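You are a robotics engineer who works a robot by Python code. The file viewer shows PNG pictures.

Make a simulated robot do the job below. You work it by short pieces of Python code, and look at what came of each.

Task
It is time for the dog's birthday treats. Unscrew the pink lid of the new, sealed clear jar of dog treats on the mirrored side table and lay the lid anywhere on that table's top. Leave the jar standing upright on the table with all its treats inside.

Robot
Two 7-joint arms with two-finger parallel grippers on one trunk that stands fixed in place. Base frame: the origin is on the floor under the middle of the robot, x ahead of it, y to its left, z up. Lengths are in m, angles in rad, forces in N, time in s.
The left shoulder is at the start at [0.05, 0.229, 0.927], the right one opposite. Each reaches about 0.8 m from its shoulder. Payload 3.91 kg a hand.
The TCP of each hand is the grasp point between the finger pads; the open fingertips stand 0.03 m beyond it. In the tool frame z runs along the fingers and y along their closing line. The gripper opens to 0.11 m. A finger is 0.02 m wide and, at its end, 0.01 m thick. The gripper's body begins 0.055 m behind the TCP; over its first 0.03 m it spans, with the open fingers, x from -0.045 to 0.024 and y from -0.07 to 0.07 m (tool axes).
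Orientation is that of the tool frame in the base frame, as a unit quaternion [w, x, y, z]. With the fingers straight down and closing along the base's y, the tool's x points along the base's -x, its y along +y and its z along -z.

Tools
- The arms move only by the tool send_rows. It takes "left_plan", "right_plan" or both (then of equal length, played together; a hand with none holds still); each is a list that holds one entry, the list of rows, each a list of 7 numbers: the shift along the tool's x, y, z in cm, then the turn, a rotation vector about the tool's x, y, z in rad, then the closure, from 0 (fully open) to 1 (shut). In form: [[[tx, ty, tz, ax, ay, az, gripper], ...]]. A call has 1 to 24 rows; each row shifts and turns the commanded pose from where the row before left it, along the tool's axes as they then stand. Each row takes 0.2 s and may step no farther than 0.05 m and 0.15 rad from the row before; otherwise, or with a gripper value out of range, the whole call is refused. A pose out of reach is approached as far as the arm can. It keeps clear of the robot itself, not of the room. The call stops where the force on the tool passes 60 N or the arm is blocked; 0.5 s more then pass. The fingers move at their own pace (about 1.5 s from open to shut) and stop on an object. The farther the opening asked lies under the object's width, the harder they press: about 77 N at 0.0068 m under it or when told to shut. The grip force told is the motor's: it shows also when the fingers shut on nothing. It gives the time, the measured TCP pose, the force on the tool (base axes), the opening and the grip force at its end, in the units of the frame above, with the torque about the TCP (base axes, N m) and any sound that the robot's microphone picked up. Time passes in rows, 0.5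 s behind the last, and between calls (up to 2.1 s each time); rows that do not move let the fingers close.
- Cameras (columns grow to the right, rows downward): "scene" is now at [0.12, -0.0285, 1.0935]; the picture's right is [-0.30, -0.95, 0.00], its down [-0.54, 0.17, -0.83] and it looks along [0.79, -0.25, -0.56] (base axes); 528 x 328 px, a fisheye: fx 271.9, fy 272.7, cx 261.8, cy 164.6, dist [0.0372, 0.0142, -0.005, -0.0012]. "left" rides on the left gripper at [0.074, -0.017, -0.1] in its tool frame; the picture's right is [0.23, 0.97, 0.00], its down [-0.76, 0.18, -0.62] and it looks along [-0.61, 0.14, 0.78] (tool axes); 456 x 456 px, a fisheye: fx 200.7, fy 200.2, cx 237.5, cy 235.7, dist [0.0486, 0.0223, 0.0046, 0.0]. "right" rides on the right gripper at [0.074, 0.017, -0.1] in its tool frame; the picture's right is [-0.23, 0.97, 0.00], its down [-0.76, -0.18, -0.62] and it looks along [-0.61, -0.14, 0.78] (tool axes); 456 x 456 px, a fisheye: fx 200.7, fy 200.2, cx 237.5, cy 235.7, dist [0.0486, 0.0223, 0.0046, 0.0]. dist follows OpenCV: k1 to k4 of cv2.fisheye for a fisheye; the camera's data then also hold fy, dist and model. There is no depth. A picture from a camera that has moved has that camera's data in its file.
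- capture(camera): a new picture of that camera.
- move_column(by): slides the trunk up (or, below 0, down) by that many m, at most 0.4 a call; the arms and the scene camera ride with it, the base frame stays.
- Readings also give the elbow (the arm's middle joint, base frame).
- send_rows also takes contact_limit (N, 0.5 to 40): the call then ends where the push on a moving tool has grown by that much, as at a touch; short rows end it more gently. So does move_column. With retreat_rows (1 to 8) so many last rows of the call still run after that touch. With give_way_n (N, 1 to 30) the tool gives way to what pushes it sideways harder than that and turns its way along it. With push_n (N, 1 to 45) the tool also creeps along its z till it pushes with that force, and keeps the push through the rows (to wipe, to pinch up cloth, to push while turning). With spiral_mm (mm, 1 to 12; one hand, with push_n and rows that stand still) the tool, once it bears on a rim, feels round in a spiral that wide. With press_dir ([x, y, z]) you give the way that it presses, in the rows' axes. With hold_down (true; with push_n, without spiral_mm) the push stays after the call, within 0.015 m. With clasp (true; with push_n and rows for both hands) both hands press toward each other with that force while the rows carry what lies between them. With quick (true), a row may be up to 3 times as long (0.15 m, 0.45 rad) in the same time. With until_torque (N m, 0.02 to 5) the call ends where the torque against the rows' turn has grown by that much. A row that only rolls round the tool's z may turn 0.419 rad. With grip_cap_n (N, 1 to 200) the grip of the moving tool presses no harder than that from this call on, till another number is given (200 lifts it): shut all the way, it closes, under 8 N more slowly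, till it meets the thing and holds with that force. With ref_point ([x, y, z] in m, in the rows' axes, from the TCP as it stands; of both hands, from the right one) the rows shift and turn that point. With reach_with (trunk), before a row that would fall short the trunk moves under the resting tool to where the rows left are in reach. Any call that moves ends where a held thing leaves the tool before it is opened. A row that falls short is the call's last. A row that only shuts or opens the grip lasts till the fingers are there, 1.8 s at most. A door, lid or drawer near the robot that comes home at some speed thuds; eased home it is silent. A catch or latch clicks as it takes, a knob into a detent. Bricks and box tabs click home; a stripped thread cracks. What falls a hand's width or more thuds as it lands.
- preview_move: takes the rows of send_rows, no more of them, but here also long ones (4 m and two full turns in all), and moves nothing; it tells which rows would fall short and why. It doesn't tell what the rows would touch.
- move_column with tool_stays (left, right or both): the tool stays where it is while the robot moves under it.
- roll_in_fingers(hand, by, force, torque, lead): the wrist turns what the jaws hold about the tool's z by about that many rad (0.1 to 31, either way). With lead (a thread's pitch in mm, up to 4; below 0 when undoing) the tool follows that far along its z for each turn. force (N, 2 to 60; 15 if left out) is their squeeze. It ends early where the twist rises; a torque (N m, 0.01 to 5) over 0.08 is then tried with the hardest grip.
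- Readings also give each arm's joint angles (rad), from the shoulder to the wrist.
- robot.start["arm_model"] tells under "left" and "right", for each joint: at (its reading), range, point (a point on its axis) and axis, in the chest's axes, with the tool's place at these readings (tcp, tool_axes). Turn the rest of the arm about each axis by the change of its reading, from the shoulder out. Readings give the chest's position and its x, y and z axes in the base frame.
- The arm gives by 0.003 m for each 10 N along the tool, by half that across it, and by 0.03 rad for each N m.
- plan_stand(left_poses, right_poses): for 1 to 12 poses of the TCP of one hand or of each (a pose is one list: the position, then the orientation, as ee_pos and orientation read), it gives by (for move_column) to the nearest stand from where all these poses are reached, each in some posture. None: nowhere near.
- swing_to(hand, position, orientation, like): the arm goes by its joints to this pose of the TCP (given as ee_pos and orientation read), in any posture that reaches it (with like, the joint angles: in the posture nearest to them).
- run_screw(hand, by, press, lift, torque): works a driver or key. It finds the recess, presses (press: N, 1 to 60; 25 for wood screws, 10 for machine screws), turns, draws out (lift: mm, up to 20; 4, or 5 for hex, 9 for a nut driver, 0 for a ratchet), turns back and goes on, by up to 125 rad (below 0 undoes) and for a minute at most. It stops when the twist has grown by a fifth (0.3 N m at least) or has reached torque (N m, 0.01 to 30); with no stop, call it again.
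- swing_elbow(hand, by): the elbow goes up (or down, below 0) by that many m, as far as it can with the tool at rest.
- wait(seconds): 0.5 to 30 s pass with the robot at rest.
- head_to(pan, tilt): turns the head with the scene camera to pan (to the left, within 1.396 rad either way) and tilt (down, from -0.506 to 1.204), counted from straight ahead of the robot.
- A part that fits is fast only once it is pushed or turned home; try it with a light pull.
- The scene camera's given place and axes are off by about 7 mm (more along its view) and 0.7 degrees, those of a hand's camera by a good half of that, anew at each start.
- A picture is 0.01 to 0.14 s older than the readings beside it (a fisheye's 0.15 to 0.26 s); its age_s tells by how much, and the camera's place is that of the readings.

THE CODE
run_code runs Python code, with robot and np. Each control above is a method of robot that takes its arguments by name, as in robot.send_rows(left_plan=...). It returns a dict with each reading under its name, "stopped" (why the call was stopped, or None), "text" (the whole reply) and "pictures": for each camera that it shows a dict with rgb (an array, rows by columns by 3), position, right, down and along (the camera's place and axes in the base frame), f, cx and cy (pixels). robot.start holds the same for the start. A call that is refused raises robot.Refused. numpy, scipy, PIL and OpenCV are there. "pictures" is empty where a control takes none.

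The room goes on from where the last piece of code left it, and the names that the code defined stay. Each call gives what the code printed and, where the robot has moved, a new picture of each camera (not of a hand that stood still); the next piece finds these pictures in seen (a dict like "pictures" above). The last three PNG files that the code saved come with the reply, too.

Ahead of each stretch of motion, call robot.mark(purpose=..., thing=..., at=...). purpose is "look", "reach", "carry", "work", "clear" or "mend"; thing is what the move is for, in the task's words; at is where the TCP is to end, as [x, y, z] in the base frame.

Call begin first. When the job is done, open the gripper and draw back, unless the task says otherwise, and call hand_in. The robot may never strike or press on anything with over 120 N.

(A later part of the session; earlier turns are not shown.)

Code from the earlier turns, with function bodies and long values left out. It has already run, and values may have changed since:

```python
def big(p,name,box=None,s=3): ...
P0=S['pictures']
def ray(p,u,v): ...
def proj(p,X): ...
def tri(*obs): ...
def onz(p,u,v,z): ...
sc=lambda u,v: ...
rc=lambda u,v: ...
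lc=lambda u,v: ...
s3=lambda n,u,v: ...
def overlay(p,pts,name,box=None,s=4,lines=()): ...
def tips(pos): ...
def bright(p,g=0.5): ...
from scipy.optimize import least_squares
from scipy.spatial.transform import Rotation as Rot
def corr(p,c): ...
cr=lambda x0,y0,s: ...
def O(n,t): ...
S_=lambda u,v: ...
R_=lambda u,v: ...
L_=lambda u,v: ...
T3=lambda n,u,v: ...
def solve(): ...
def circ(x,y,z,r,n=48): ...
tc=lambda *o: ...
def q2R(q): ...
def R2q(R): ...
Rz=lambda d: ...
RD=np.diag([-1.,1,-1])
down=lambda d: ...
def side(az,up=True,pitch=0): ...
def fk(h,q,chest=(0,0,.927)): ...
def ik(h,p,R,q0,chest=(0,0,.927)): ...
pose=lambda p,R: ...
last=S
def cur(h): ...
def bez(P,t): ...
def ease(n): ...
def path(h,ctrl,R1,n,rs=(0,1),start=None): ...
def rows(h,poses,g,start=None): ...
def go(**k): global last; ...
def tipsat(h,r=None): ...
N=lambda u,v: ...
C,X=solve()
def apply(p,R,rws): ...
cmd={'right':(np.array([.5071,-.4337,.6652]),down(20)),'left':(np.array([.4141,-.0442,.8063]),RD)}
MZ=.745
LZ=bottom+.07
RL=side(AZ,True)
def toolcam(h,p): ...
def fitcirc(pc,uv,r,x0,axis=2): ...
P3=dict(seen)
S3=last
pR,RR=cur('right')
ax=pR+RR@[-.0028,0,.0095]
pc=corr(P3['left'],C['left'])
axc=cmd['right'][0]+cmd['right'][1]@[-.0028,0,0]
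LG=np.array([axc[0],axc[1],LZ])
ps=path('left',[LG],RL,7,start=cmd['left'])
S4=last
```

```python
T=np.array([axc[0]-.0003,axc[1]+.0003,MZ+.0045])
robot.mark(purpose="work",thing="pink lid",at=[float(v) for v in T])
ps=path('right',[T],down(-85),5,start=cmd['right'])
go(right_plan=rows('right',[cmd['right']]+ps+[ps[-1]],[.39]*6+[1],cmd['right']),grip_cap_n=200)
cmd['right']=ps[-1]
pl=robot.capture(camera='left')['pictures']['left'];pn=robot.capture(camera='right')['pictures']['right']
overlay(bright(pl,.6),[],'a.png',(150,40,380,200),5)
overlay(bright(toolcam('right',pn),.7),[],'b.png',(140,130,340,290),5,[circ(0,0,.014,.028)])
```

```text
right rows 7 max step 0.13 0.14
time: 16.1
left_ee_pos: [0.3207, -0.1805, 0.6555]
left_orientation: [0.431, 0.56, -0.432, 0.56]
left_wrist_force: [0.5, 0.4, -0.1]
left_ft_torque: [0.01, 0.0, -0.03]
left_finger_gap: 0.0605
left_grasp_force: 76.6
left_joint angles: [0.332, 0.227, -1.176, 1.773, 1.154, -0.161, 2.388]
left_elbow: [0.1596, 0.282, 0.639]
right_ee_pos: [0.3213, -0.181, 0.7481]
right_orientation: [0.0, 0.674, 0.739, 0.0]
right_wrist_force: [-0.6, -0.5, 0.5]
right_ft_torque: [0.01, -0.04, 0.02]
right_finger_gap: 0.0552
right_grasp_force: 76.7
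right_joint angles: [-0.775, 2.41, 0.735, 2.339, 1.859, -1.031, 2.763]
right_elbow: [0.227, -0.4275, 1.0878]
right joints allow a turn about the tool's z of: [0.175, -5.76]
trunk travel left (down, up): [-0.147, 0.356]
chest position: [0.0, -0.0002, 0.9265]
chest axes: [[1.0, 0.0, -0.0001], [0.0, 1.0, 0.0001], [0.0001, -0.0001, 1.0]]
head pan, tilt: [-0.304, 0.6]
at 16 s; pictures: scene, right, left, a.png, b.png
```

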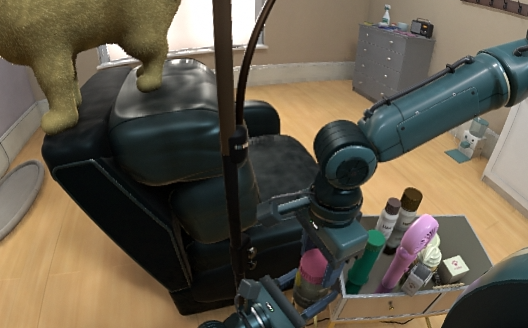

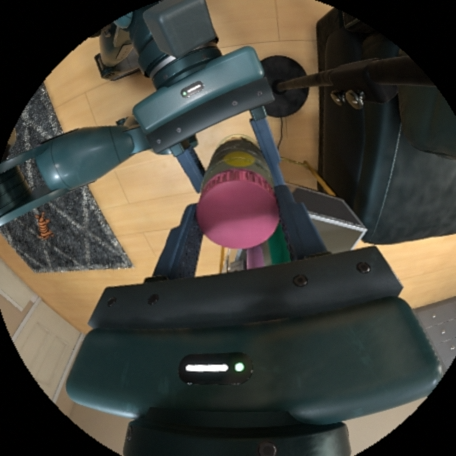

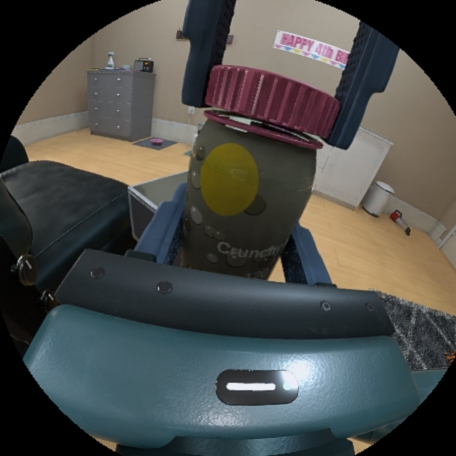

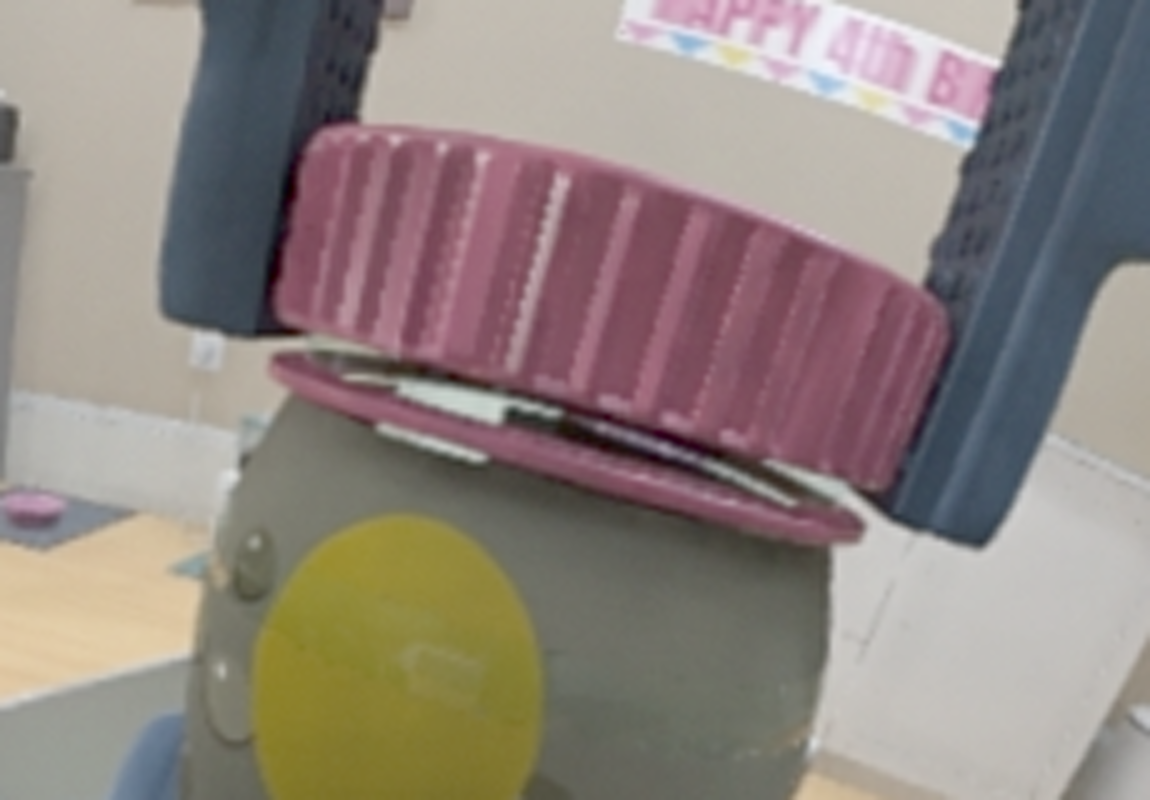

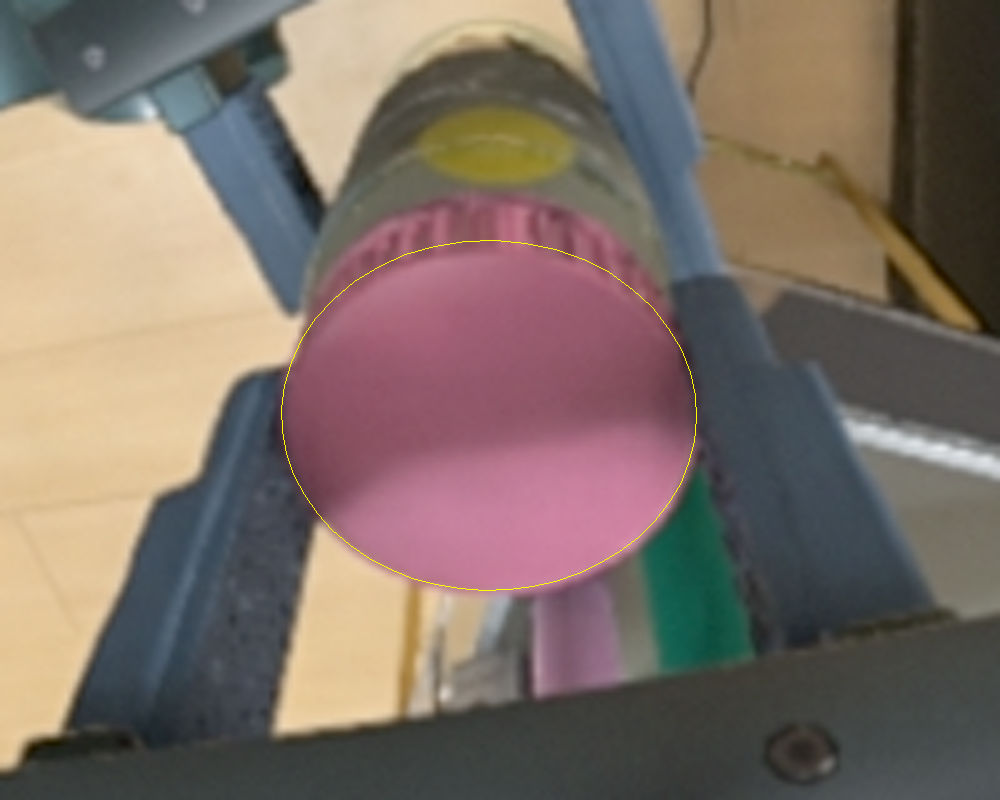

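```python
def turn(angs,lead=3.0,**k):
    rw=[[[0,0,-abs(a)/(2*np.pi)*lead/10,0,0,-a,1] for a in angs]]
    r=go(right_plan=rw,**k);cmd['right']=apply(*cmd['right'],rw);return r
def look():
    global pl,pn
    pl=robot.capture(camera='left')['pictures']['left']
    overlay(bright(pl,.6),[],'a.png',(150,30,380,230),4)
turn([.06,.1,.1,.12]+[.149]*10,until_torque=3.5)
look()
```

```text
time: 17.0
left_ee_pos: [0.3278, -0.1766, 0.6566]
left_orientation: [0.413, 0.56, -0.436, 0.57]
left_wrist_force: [-2.2, -2.5, 0.2]
left_ft_torque: [0.06, -0.17, -0.11]
left_finger_gap: 0.0605
left_grasp_force: 76.5
left_joint angles: [0.305, 0.218, -1.136, 1.777, 1.098, -0.187, 2.388]
left_elbow: [0.1498, 0.2785, 0.6363]
right_ee_pos: [0.3254, -0.181, 0.7491]
right_orientation: [0.006, 0.666, 0.746, 0.016]
right_wrist_force: [3.9, 3.0, -0.5]
right_ft_torque: [0.16, -0.13, 0.06]
right_finger_gap: 0.0552
right_grasp_force: 76.9
right_joint angles: [-0.773, 2.405, 0.733, 2.342, 1.829, -1.011, 2.752]
right_elbow: [0.2244, -0.4276, 1.0865]
right joints allow a turn about the tool's z of: [0.349, -5.76]
the left forearm leant on something, up to 62 N
trunk travel left (down, up): [-0.147, 0.356]
chest position: [-0.0001, -0.0002, 0.9267]
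chest axes: [[1.0, 0.0, -0.0001], [0.0, 1.0, 0.0001], [0.0001, -0.0001, 1.0]]
head pan, tilt: [-0.304, 0.6]
hardest press of base, trunk or arm so far: 59 N
stops so far: 1
stopped in row 3 (right hand): the arm was blocked; the commanded pose is now the measured one
at 17 s; hardest press of base, trunk or arm so far: 59 N; pictures: scene, right, left, a.png
```

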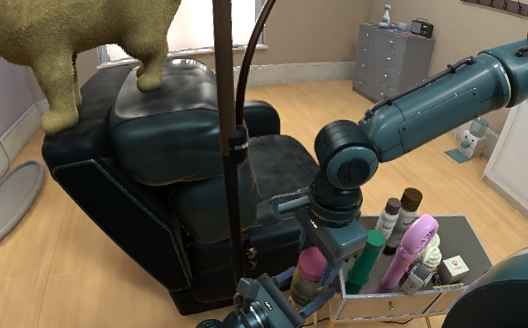

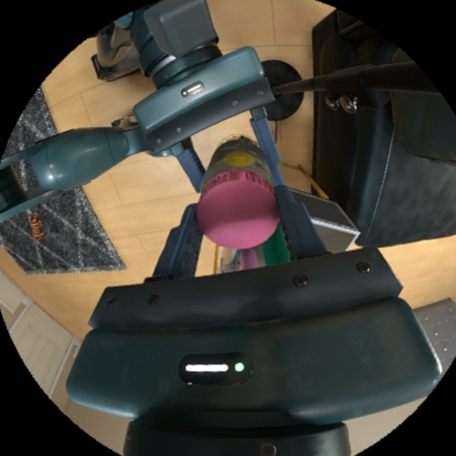

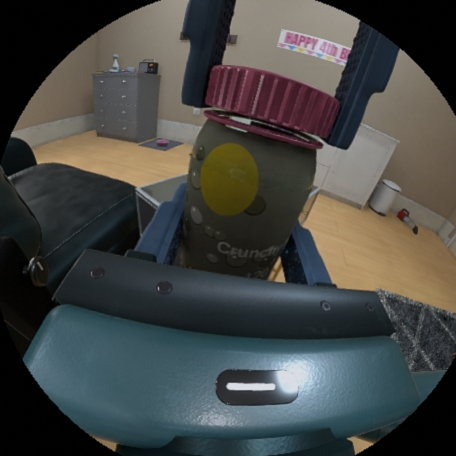

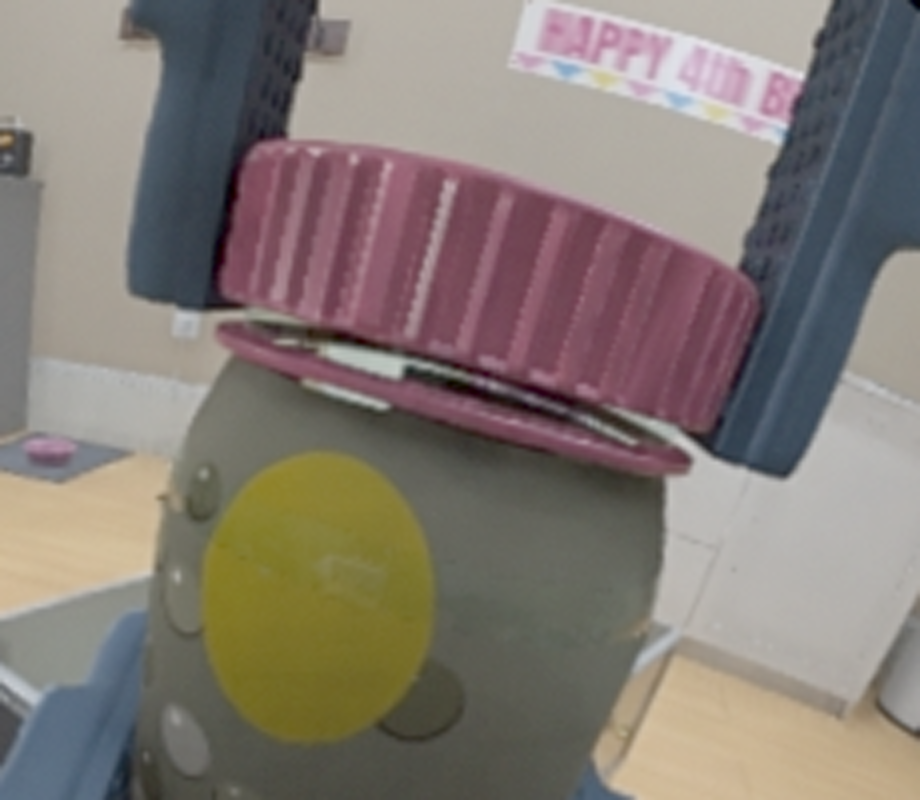

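```python
P5=dict(seen);S5=last
ql2=np.array(last['left_joint angles']);pts=fk('left',ql2)[2];print(pts.round(3))
arm=[np.linspace(pts[3],pts[4],10),np.linspace(pts[4],pts[5],10),np.linspace(pts[5],cur('left')[0],10)]
overlay(bright(corr(P0['left'],C['left']),.6),pts[3:],'a.png',(130,0,456,200),4,arm)
overlay(bright(corr(P3['right'],C['right']),.6),pts[3:],'b.png',(0,0,400,220),4,arm)
overlay(bright(corr(P5['right'],C['right']),.6),pts[3:],'c.png',(0,0,330,260),4,arm)
print('R knee',tri(s3('left',630,75),s3('right',1005,205)),'L knee',tri(s3('left',1030,190),s3('right',1290,205)))
```

```text
[[ 0.05   0.165  0.927]
 [ 0.05   0.229  0.927]
 [ 0.077  0.249  0.84 ]
 [ 0.15   0.278  0.637]
 [ 0.195  0.191  0.631]
 [ 0.275  0.006  0.658]
 [ 0.29  -0.047  0.658]]
R knee (array([ 0.1924, -0.1527,  0.408 ]), [0.0034, 0.0034]) L knee (array([0.1853, 0.1525, 0.3936]), [0.001, 0.001])
at 17 s; hardest press of base, trunk or arm so far: 59 N; pictures: a.png, b.png, c.png
```

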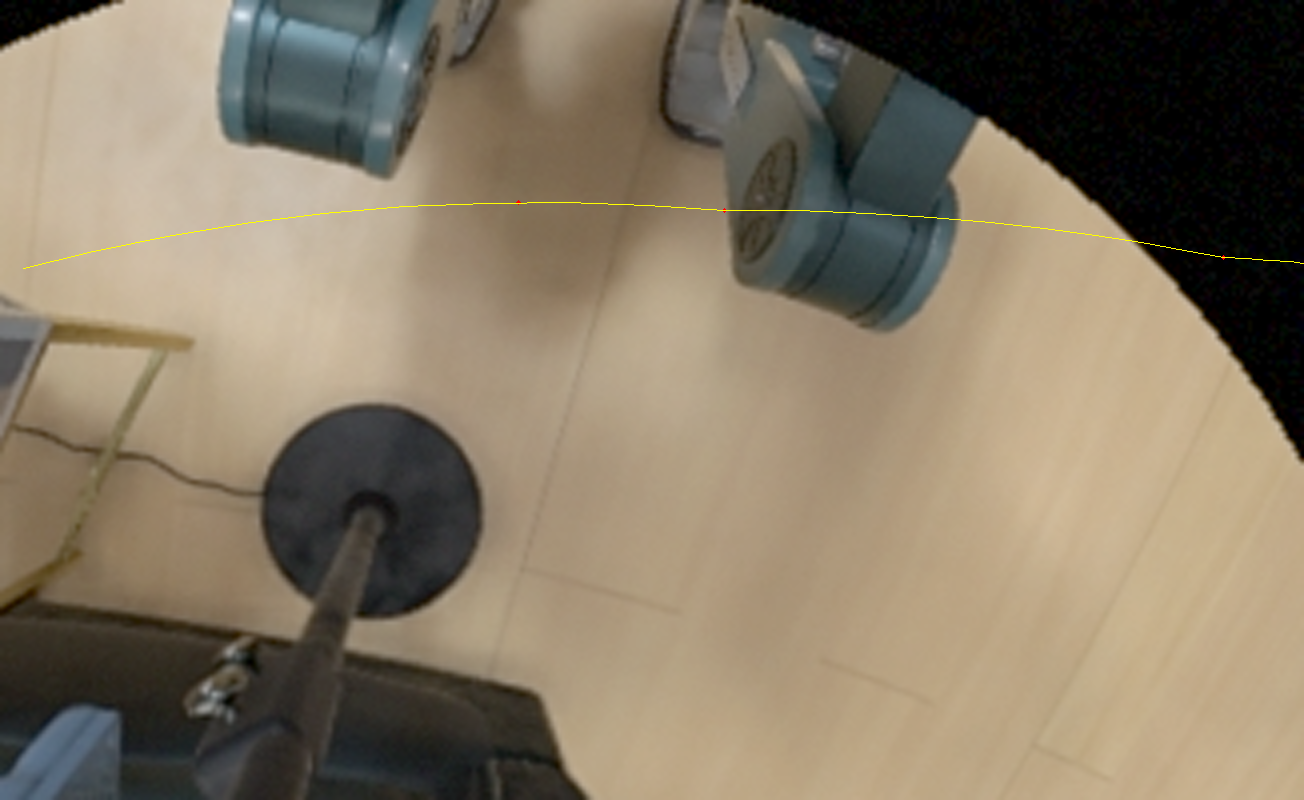

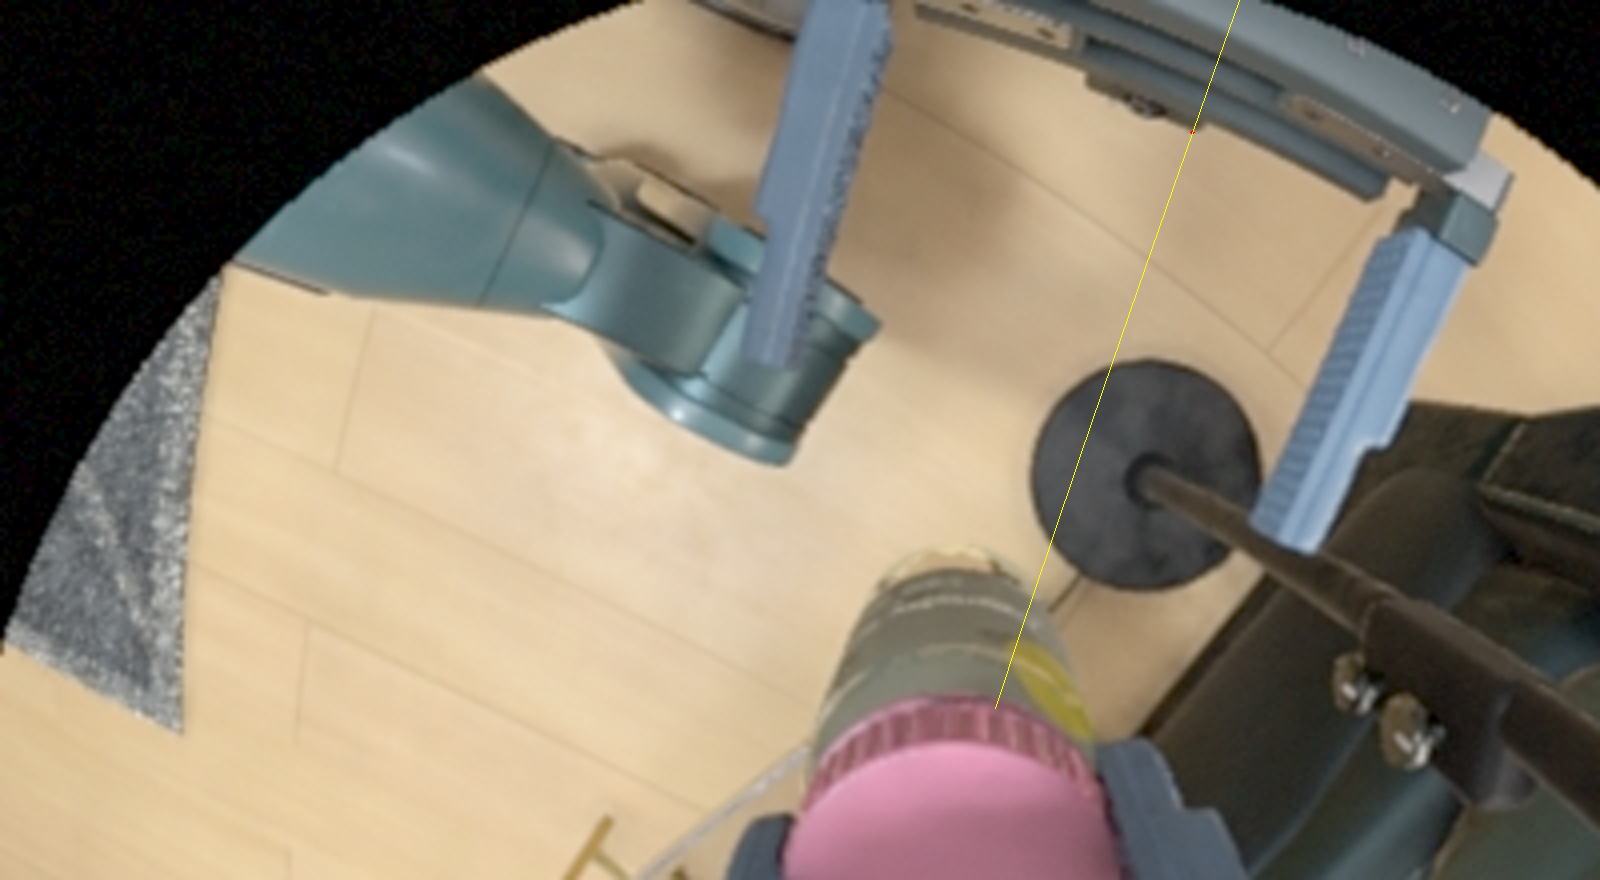

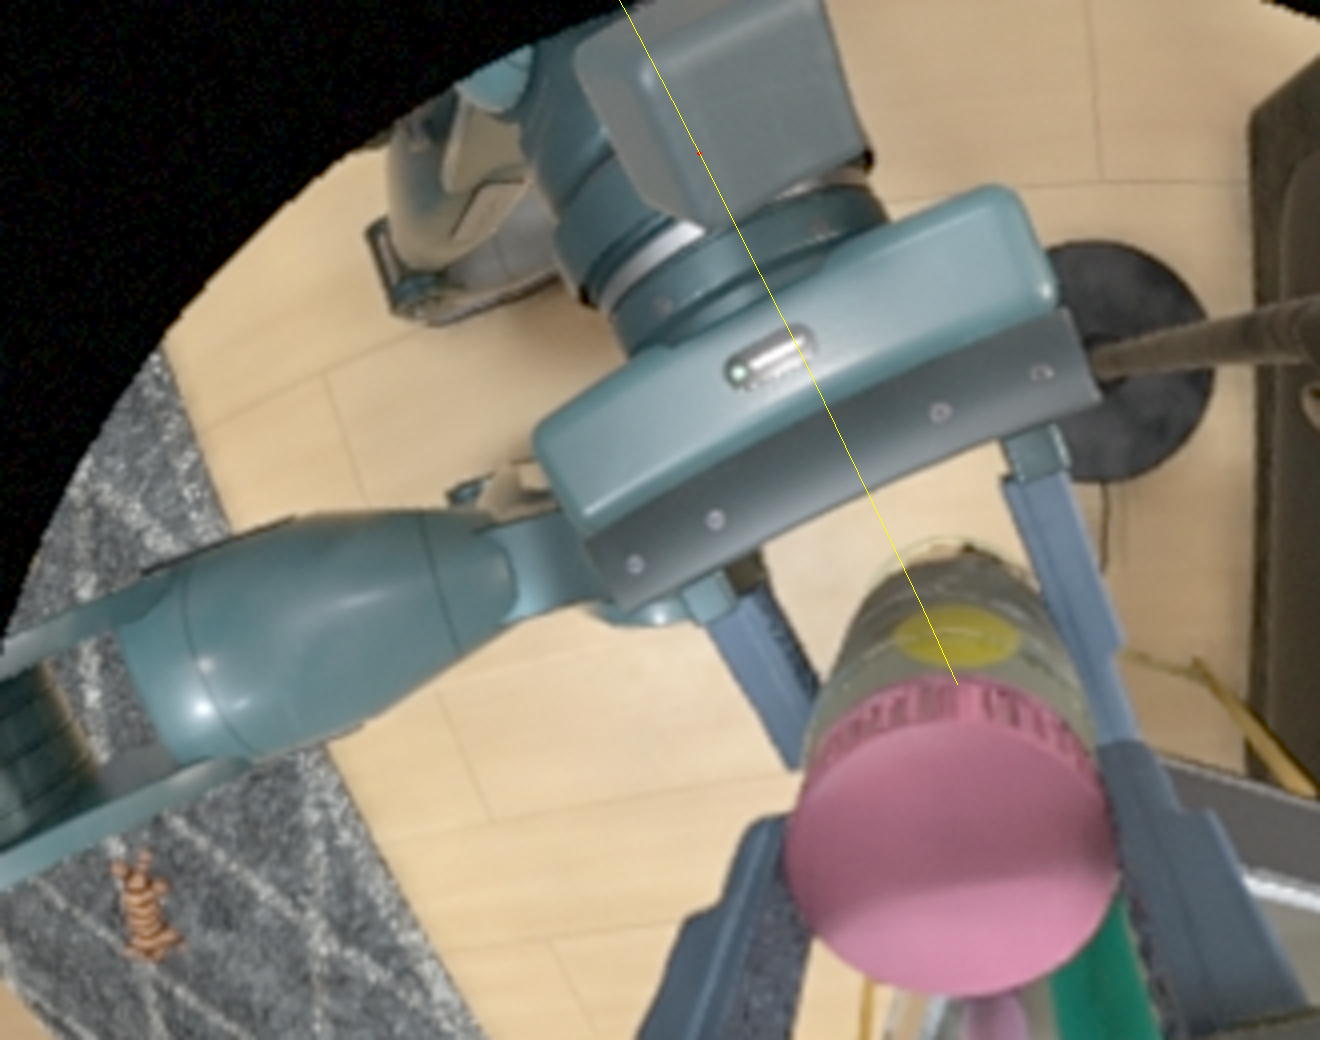

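```python
overlay(bright(corr(P3['left'],C['left']),.6),[],'a.png',(340,240,456,420),6)
overlay(bright(corr(P0['right'],C['right']),.6),[],'b.png',(260,0,440,100),7)
f4=cr(0,0,4)
a=corr(P3['right'],C['right']);b=corr(P5['right'],C['right'])
print(a['position'],b['position'])
for uv in[(515,575),(435,590),(200,700),(130,700),(50,750),(420,510),(460,655),(280,520),(320,735)]:
    o,d=ray(b,*f4(*uv));print(uv,d.round(3),[(o+d*t).round(3).tolist() for t in(.25,.35)])
```

```text
[ 0.28064376 -0.11897787  0.84256509] [ 0.32987418 -0.11016395  0.84943505]
(515, 575) [-0.48  -0.082 -0.874] [[0.21, -0.131, 0.631], [0.162, -0.139, 0.544]]
(435, 590) [-0.557 -0.068 -0.828] [[0.191, -0.127, 0.642], [0.135, -0.134, 0.56]]
(200, 700) [-0.76  -0.076 -0.645] [[0.14, -0.129, 0.688], [0.064, -0.137, 0.624]]
(130, 700) [-0.801 -0.044 -0.598] [[0.13, -0.121, 0.7], [0.05, -0.126, 0.64]]
(50, 750) [-0.851 -0.051 -0.523] [[0.117, -0.123, 0.719], [0.032, -0.128, 0.666]]
(420, 510) [-0.547  0.019 -0.837] [[0.193, -0.105, 0.64], [0.138, -0.103, 0.557]]
(460, 655) [-0.551 -0.146 -0.822] [[0.192, -0.147, 0.644], [0.137, -0.161, 0.562]]
(280, 520) [-0.658  0.059 -0.751] [[0.165, -0.095, 0.662], [0.1, -0.089, 0.587]]
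(320, 735) [-0.687 -0.164 -0.708] [[0.158, -0.151, 0.672], [0.09, -0.168, 0.602]]
at 17 s; hardest press of base, trunk or arm so far: 59 N; pictures: a.png, b.png
```

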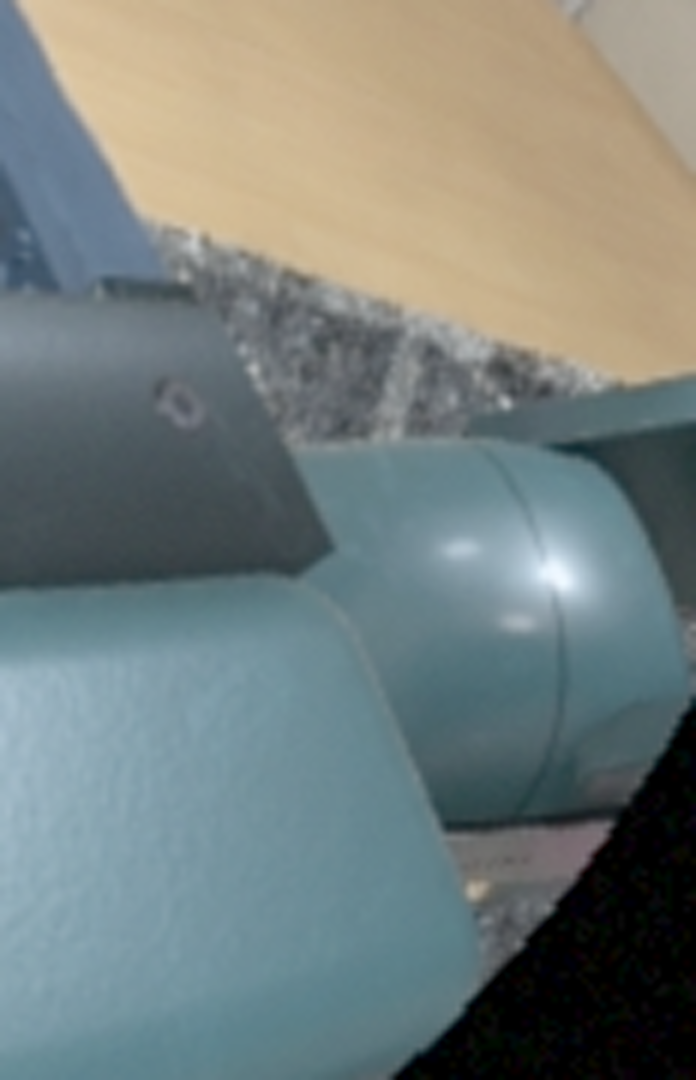

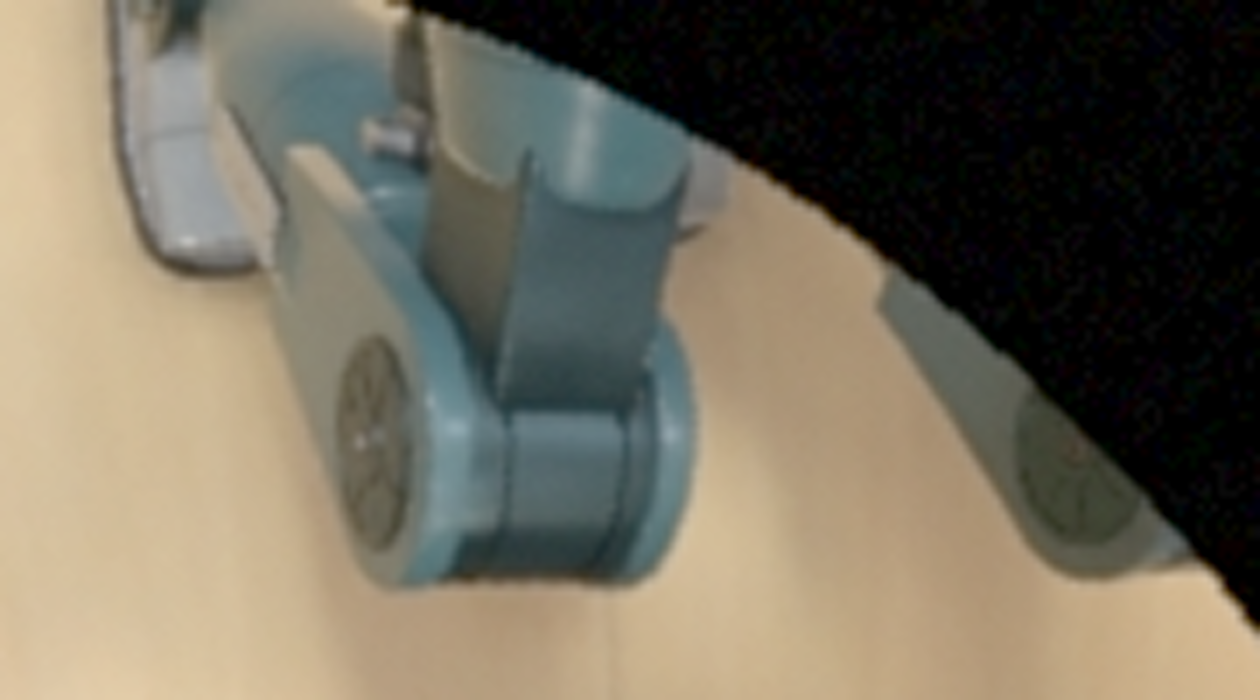

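```python
c0=corr(P0['right'],C['right']);l3=corr(P3['left'],C['left'])
print('thigh lower',tri((a,*f4(603,255)),(b,*f4(515,575)),(c0,*cr(260,0,7)(605,212))))
print('thigh seam',tri((b,*f4(195,680)),(l3,*cr(340,240,6)(560,610))),tri((b,*f4(195,680)),(l3,*cr(340,240,6)(535,510))),tri((b,*f4(195,680)),(l3,*cr(340,240,6)(500,460))))
for r in(S3,S4,S5):
    print(r['left_elbow'],fk('left',np.array(r['left_joint angles']))[2][3:6].round(3).tolist())
```

```text
thigh lower (array([ 0.118 , -0.1425,  0.4625]), [0.005, 0.004, 0.002])
thigh seam (array([-0.0239, -0.1348,  0.5493]), [0.0023, 0.0023]) (array([ 0.0216, -0.1339,  0.5828]), [0.0024, 0.0024]) (array([ 0.0425, -0.134 ,  0.5956]), [0.0066, 0.0066])
[0.091, 0.3566, 0.6469] [[0.095, 0.356, 0.647], [0.148, 0.274, 0.637], [0.247, 0.096, 0.656]]
[0.1566, 0.2795, 0.6403] [[0.157, 0.281, 0.64], [0.199, 0.193, 0.633], [0.272, 0.004, 0.656]]
[0.1498, 0.2785, 0.6363] [[0.15, 0.278, 0.637], [0.195, 0.191, 0.631], [0.275, 0.006, 0.658]]
at 17 s; hardest press of base, trunk or arm so far: 59 N; pictures: none, as the robot has not moved
```

```python
robot.mark(purpose="look",thing="left forearm",at=[float(v) for v in cur('left')[0]])
last=robot.head_to(pan=1.0,tilt=1.15);print(last['text'])
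ph=robot.capture(camera='scene')['pictures']['scene']
overlay(bright(corr(ph,C['scene']),.7),pts[3:],'a.png',None,3,arm)
```

```text
time: 18.9
left_ee_pos: [0.3275, -0.1767, 0.6565]
left_orientation: [0.415, 0.56, -0.436, 0.569]
left_wrist_force: [-1.5, -2.1, 0.6]
left_ft_torque: [-0.01, 0.01, 0.0]
left_finger_gap: 0.0605
left_grasp_force: 77.2
left_joint angles: [0.305, 0.218, -1.136, 1.777, 1.101, -0.187, 2.389]
left_elbow: [0.1498, 0.2785, 0.6363]
right_ee_pos: [0.3254, -0.181, 0.7491]
right_orientation: [0.005, 0.666, 0.746, 0.014]
right_wrist_force: [2.1, 0.8, 0.0]
right_ft_torque: [0.15, -0.16, -0.03]
right_finger_gap: 0.0552
right_grasp_force: 77.0
right_joint angles: [-0.773, 2.407, 0.733, 2.34, 1.834, -1.012, 2.751]
right_elbow: [0.2244, -0.4276, 1.0865]
the left forearm leant on something, up to 48 N
trunk travel left (down, up): [-0.147, 0.356]
chest position: [-0.0001, -0.0002, 0.9266]
chest axes: [[1.0, 0.0, -0.0001], [0.0, 1.0, 0.0001], [0.0001, -0.0001, 1.0]]
head pan, tilt: [1.0, 1.15]
hardest press of base, trunk or arm so far: 59 N
stops so far: 1
at 19 s; hardest press of base, trunk or arm so far: 59 N; pictures: scene, a.png
```

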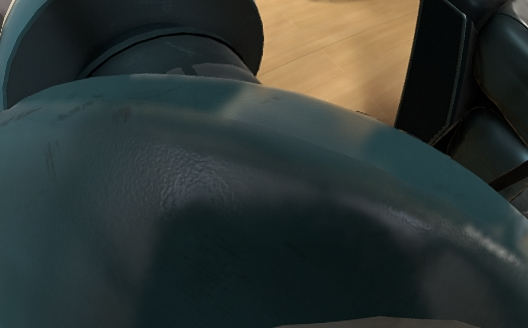

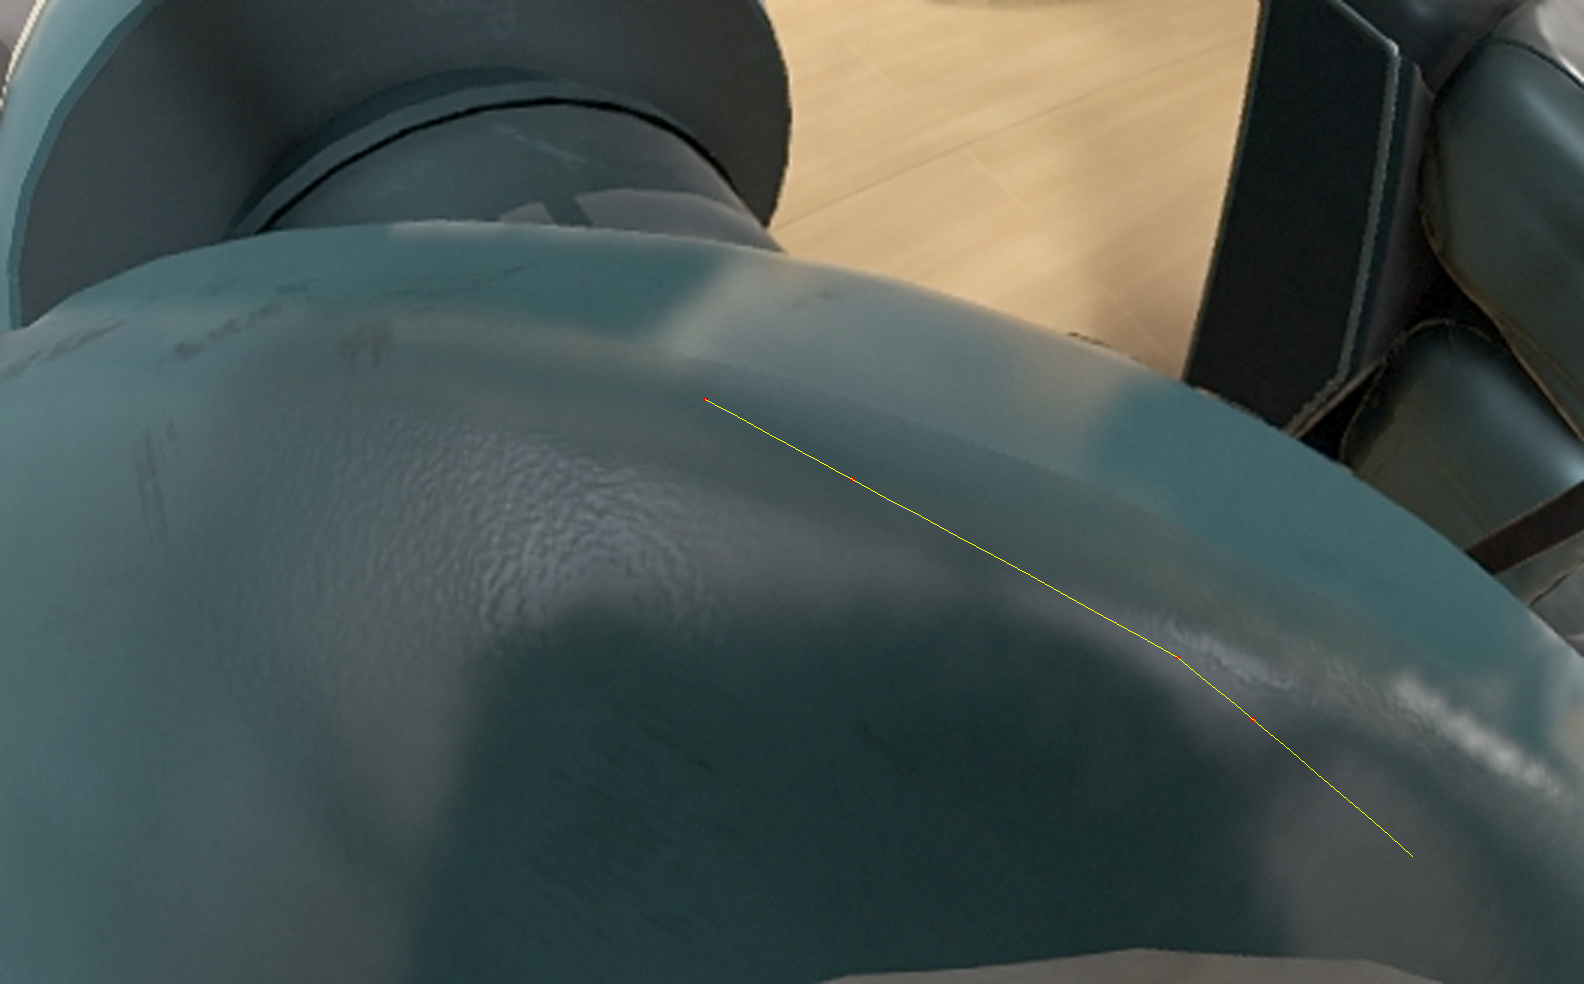

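```python
pL,RLm=cur('left');print(Rot.from_matrix(RLm@RL.T).as_rotvec().round(3),Rot.from_matrix(cur('right')[1]@down(-85).T).as_rotvec().round(3))
q=np.array(last['left_joint angles']);p0,R0_,_=fk('left',q)
for dz in np.arange(0,.13,.01):
    def r(x):
        a_,B,P_=fk('left',x);return np.r_[(a_-p0)*10,Rot.from_matrix(B@R0_.T).as_rotvec()*2,(P_[3][2]-.637-dz)*10,(x-q)*.005]
    q=least_squares(r,q).x;print(round(dz,2),q.round(2),fk('left',q)[2][3].round(3))
```

```text
[ 0.016 -0.028  0.017] [ 0.014 -0.026  0.026]
0.0 [ 0.3   0.22 -1.13  1.78  1.1  -0.19  2.39] [0.15  0.278 0.637]
0.01 [ 0.39  0.25 -1.23  1.78  0.84 -0.11  2.72] [0.171 0.288 0.647]
0.02 [ 0.46  0.27 -1.31  1.78  0.19 -0.07  3.44] [0.189 0.294 0.657]
0.03 [ 0.53  0.29 -1.38  1.78 -0.6  -0.09  4.28] [0.205 0.298 0.667]
0.04 [ 0.59  0.3  -1.45  1.78 -0.96 -0.13  4.69] [0.22  0.301 0.677]
0.05 [ 0.65  0.3  -1.52  1.78 -1.1  -0.19  4.88] [0.233 0.302 0.687]
0.06 [ 0.7   0.3  -1.58  1.78 -1.17 -0.24  4.99] [0.245 0.302 0.697]
0.07 [ 0.76  0.3  -1.64  1.78 -1.2  -0.28  5.07] [0.257 0.302 0.707]
0.08 [ 0.81  0.3  -1.7   1.78 -1.22 -0.33  5.13] [0.267 0.3   0.717]
0.09 [ 0.86  0.29 -1.75  1.78 -1.22 -0.38  5.18] [0.277 0.298 0.727]
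0.1 [ 0.91  0.28 -1.81  1.78 -1.22 -0.43  5.22] [0.287 0.296 0.737]
0.11 [ 0.96  0.27 -1.86  1.78 -1.22 -0.47  5.26] [0.295 0.292 0.747]
0.12 [ 1.    0.25 -1.91  1.78 -1.21 -0.52  5.29] [0.303 0.288 0.757]
at 19 s; hardest press of base, trunk or arm so far: 59 N; pictures: none, as the robot has not moved
```

```python
robot.mark(purpose="mend",thing="left forearm",at=[float(v) for v in cur('left')[0]])
last=robot.swing_elbow(hand='left',by=0.015);print(last['text'])
```

```text
time: 19.8
left_ee_pos: [0.3268, -0.1772, 0.6568]
left_orientation: [0.417, 0.562, -0.433, 0.569]
left_wrist_force: [0.2, -0.5, 0.0]
left_ft_torque: [-0.02, 0.0, 0.02]
left_finger_gap: 0.0605
left_grasp_force: 76.6
left_joint angles: [0.394, 0.251, -1.239, 1.777, 0.782, -0.103, 2.793]
left_elbow: [0.1726, 0.2888, 0.6458]
right_ee_pos: [0.3251, -0.18, 0.7478]
right_orientation: [0.005, 0.665, 0.746, 0.011]
right_wrist_force: [0.3, 0.5, 0.6]
right_ft_torque: [0.05, -0.03, -0.05]
right_finger_gap: 0.0552
right_grasp_force: 76.5
right_joint angles: [-0.773, 2.409, 0.733, 2.34, 1.84, -1.018, 2.749]
right_elbow: [0.2281, -0.4273, 1.0863]
the left forearm leant on something, up to 25 N
trunk travel left (down, up): [-0.147, 0.356]
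chest position: [0.0, -0.0002, 0.9266]
chest axes: [[1.0, 0.0, -0.0002], [0.0, 1.0, 0.0], [0.0002, 0.0, 1.0]]
head pan, tilt: [1.0, 1.15]
hardest press of base, trunk or arm so far: 59 N
stops so far: 1
at 20 s; hardest press of base, trunk or arm so far: 59 N; pictures: scene
```

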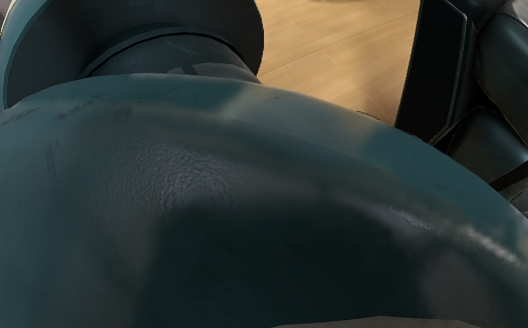

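```python
cmd['left']=cur('left');cmd['right']=cur('right')
pL,RLm=cmd['left'];pR,RR=cmd['right']
rel_p=RLm.T@(pR-pL);rel_R=RLm.T@RR
RL=side(-84)
lpath=path('left',[[.335,-.17,.72]],RL,7,start=cmd['left'])
rpath=[(p+R@rel_p,R@rel_R) for p,R in lpath]
print(rpath[-1][0],Rot.from_matrix(rpath[-1][1]@RD.T).as_rotvec())
lp=rows('left',lpath,1,cmd['left']);rp=rows('right',rpath,1,cmd['right'])
print(robot.preview_move(left_plan=lp,right_plan=rp)['text'])
q=np.array(last['left_joint angles']);q2=np.array(last['right_joint angles'])
for a_,b_ in zip(lpath,rpath):
    q,e=ik('left',*a_,q);q2,e2=ik('right',*b_,q2);print(q.round(2),fk('left',q)[2][[3,5]].round(3).tolist(),q2.round(2))
```

```text
[ 0.33495419 -0.17171411  0.81104279] [-0.00170919 -0.00213506 -1.63317526]
left rows 7 max step 1.14 0.026
right rows 7 max step 1.15 0.026
every row is in reach
[ 0.44  0.27 -1.27  1.79  0.81 -0.1   2.81] [[0.185, 0.293, 0.655], [0.279, 0.007, 0.664]] [-0.76  2.41  0.74  2.33  1.86 -1.03  2.76]
[ 0.49  0.28 -1.29  1.8   0.85 -0.1   2.83] [[0.198, 0.297, 0.662], [0.285, 0.009, 0.673]] [-0.75  2.41  0.76  2.32  1.9  -1.05  2.77]
[ 0.54  0.3  -1.31  1.82  0.88 -0.1   2.85] [[0.21, 0.301, 0.671], [0.291, 0.012, 0.683]] [-0.73  2.41  0.77  2.31  1.94 -1.07  2.77]
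[ 0.6   0.31 -1.33  1.84  0.92 -0.11  2.87] [[0.223, 0.305, 0.681], [0.297, 0.014, 0.695]] [-0.7   2.42  0.79  2.29  1.98 -1.1   2.78]
[ 0.66  0.32 -1.36  1.85  0.96 -0.1   2.88] [[0.237, 0.309, 0.692], [0.304, 0.016, 0.705]] [-0.69  2.42  0.81  2.28  2.02 -1.13  2.78]
[ 0.73  0.34 -1.4   1.86  1.01 -0.08  2.9 ] [[0.251, 0.313, 0.706], [0.31, 0.018, 0.714]] [-0.67  2.42  0.82  2.26  2.05 -1.15  2.79]
[ 0.8   0.35 -1.46  1.86  1.05 -0.04  2.93] [[0.266, 0.316, 0.722], [0.315, 0.019, 0.72]] [-0.66  2.43  0.83  2.25  2.08 -1.16  2.8 ]
at 20 s; hardest press of base, trunk or arm so far: 59 N; pictures: scene
```

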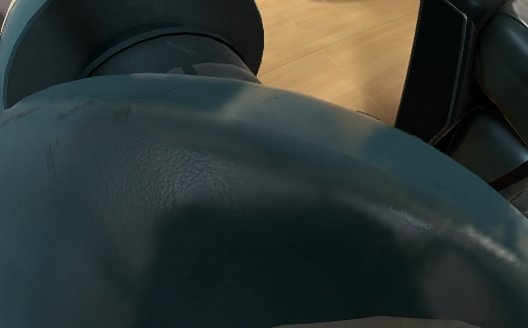

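```python
robot.mark(purpose="mend",thing="jar of dog treats",at=[.335,-.17,.72])
go(left_plan=lp,right_plan=rp)
cmd['left']=lpath[-1];cmd['right']=rpath[-1]
robot.mark(purpose="look",thing="jar of dog treats and side table",at=[.335,-.17,.72])
last=robot.head_to(pan=-.75,tilt=.68);print(last['text'])
```

```text
time: 21.6
left_ee_pos: [0.3343, -0.17, 0.7187]
left_orientation: [0.474, 0.524, -0.473, 0.526]
left_wrist_force: [0.0, 0.8, 0.7]
left_ft_torque: [-0.03, 0.0, 0.09]
left_finger_gap: 0.0605
left_grasp_force: 76.1
left_joint angles: [0.759, 0.34, -1.412, 1.859, 1.375, -0.079, 2.571]
left_elbow: [0.2582, 0.314, 0.7125]
right_ee_pos: [0.3335, -0.1711, 0.8117]
right_orientation: [0.0, 0.73, 0.684, -0.002]
right_wrist_force: [0.3, -0.8, -2.8]
right_ft_torque: [-0.05, -0.07, -0.11]
right_finger_gap: 0.0552
right_grasp_force: 77.1
right_joint angles: [-0.654, 2.429, 0.827, 2.244, 2.084, -1.164, 2.801]
right_elbow: [0.2114, -0.4231, 1.1104]
left joints allow a turn about the tool's z of: [6.283, -0.698]
right joints allow a turn about the tool's z of: [0.175, -5.934]
trunk travel left (down, up): [-0.147, 0.356]
chest position: [0.0, -0.0002, 0.9268]
chest axes: [[1.0, 0.0, -0.0001], [0.0, 1.0, 0.0], [0.0001, 0.0, 1.0]]
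head pan, tilt: [1.0, 1.15]
hardest press of base, trunk or arm so far: 59 N
stops so far: 1
time: 23.8
left_ee_pos: [0.3341, -0.1702, 0.7184]
left_orientation: [0.476, 0.525, -0.473, 0.524]
left_wrist_force: [-0.2, -0.8, 1.0]
left_ft_torque: [-0.06, 0.03, 0.06]
left_finger_gap: 0.0605
left_grasp_force: 76.9
left_joint angles: [0.761, 0.34, -1.415, 1.857, 1.377, -0.075, 2.573]
left_elbow: [0.257, 0.3171, 0.7115]
right_ee_pos: [0.3335, -0.1713, 0.8114]
right_orientation: [0.0, 0.73, 0.684, -0.002]
right_wrist_force: [0.5, 0.1, -1.9]
right_ft_torque: [0.0, 0.06, -0.05]
right_finger_gap: 0.0552
right_grasp_force: 77.2
right_joint angles: [-0.656, 2.429, 0.826, 2.244, 2.084, -1.164, 2.801]
right_elbow: [0.2082, -0.4209, 1.1136]
trunk travel left (down, up): [-0.147, 0.356]
chest position: [0.0, -0.0002, 0.9269]
chest axes: [[1.0, 0.0, -0.0001], [0.0, 1.0, 0.0], [0.0001, 0.0, 1.0]]
head pan, tilt: [-0.752, 0.681]
hardest press of base, trunk or arm so far: 59 N
stops so far: 1
at 24 s; hardest press of base, trunk or arm so far: 59 N; pictures: scene, right, left
```

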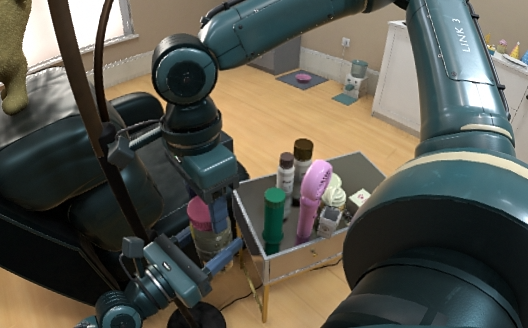

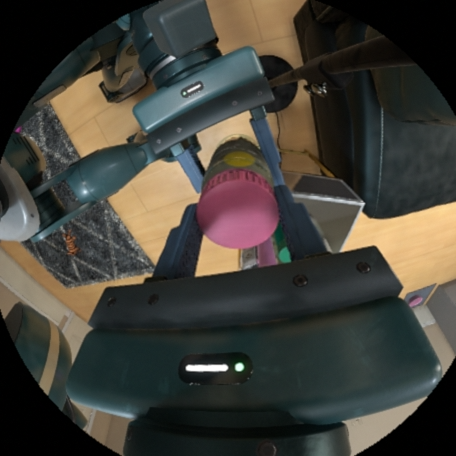

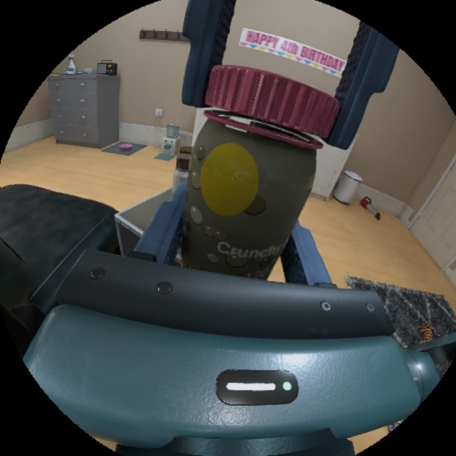

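```python
P6=dict(seen)
robot.mark(purpose="work",thing="pink lid",at=[float(v) for v in cmd['right'][0]])
turn([.03,.04,.05,.05,.06,.06,.07,.08,.1,.1],until_torque=3.5)
look()
```

```text
time: 26.1
left_ee_pos: [0.3335, -0.1709, 0.7177]
left_orientation: [0.475, 0.526, -0.471, 0.525]
left_wrist_force: [1.0, 0.1, -1.9]
left_ft_torque: [-0.15, 0.09, -0.01]
left_finger_gap: 0.0605
left_grasp_force: 76.9
left_joint angles: [0.766, 0.342, -1.424, 1.859, 1.37, -0.068, 2.587]
left_elbow: [0.2585, 0.3153, 0.715]
right_ee_pos: [0.3348, -0.1713, 0.8111]
right_orientation: [-0.002, 0.479, 0.878, 0.001]
right_wrist_force: [0.2, -1.7, 0.3]
right_ft_torque: [0.08, 0.0, -0.06]
right_finger_gap: 0.0552
right_grasp_force: 76.8
right_joint angles: [-0.728, 2.375, 0.915, 2.248, 2.037, -1.23, 2.199]
right_elbow: [0.2143, -0.4348, 1.0931]
right joints allow a turn about the tool's z of: [0.873, -5.236]
trunk travel left (down, up): [-0.147, 0.356]
chest position: [0.0011, 0.0004, 0.9261]
chest axes: [[1.0, 0.0, -0.0001], [0.0, 1.0, 0.0], [0.0001, 0.0, 1.0]]
head pan, tilt: [-0.752, 0.681]
hardest press of base, trunk or arm so far: 59 N
stops so far: 1
at 26 s; hardest press of base, trunk or arm so far: 59 N; pictures: scene, right, left, a.png
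```

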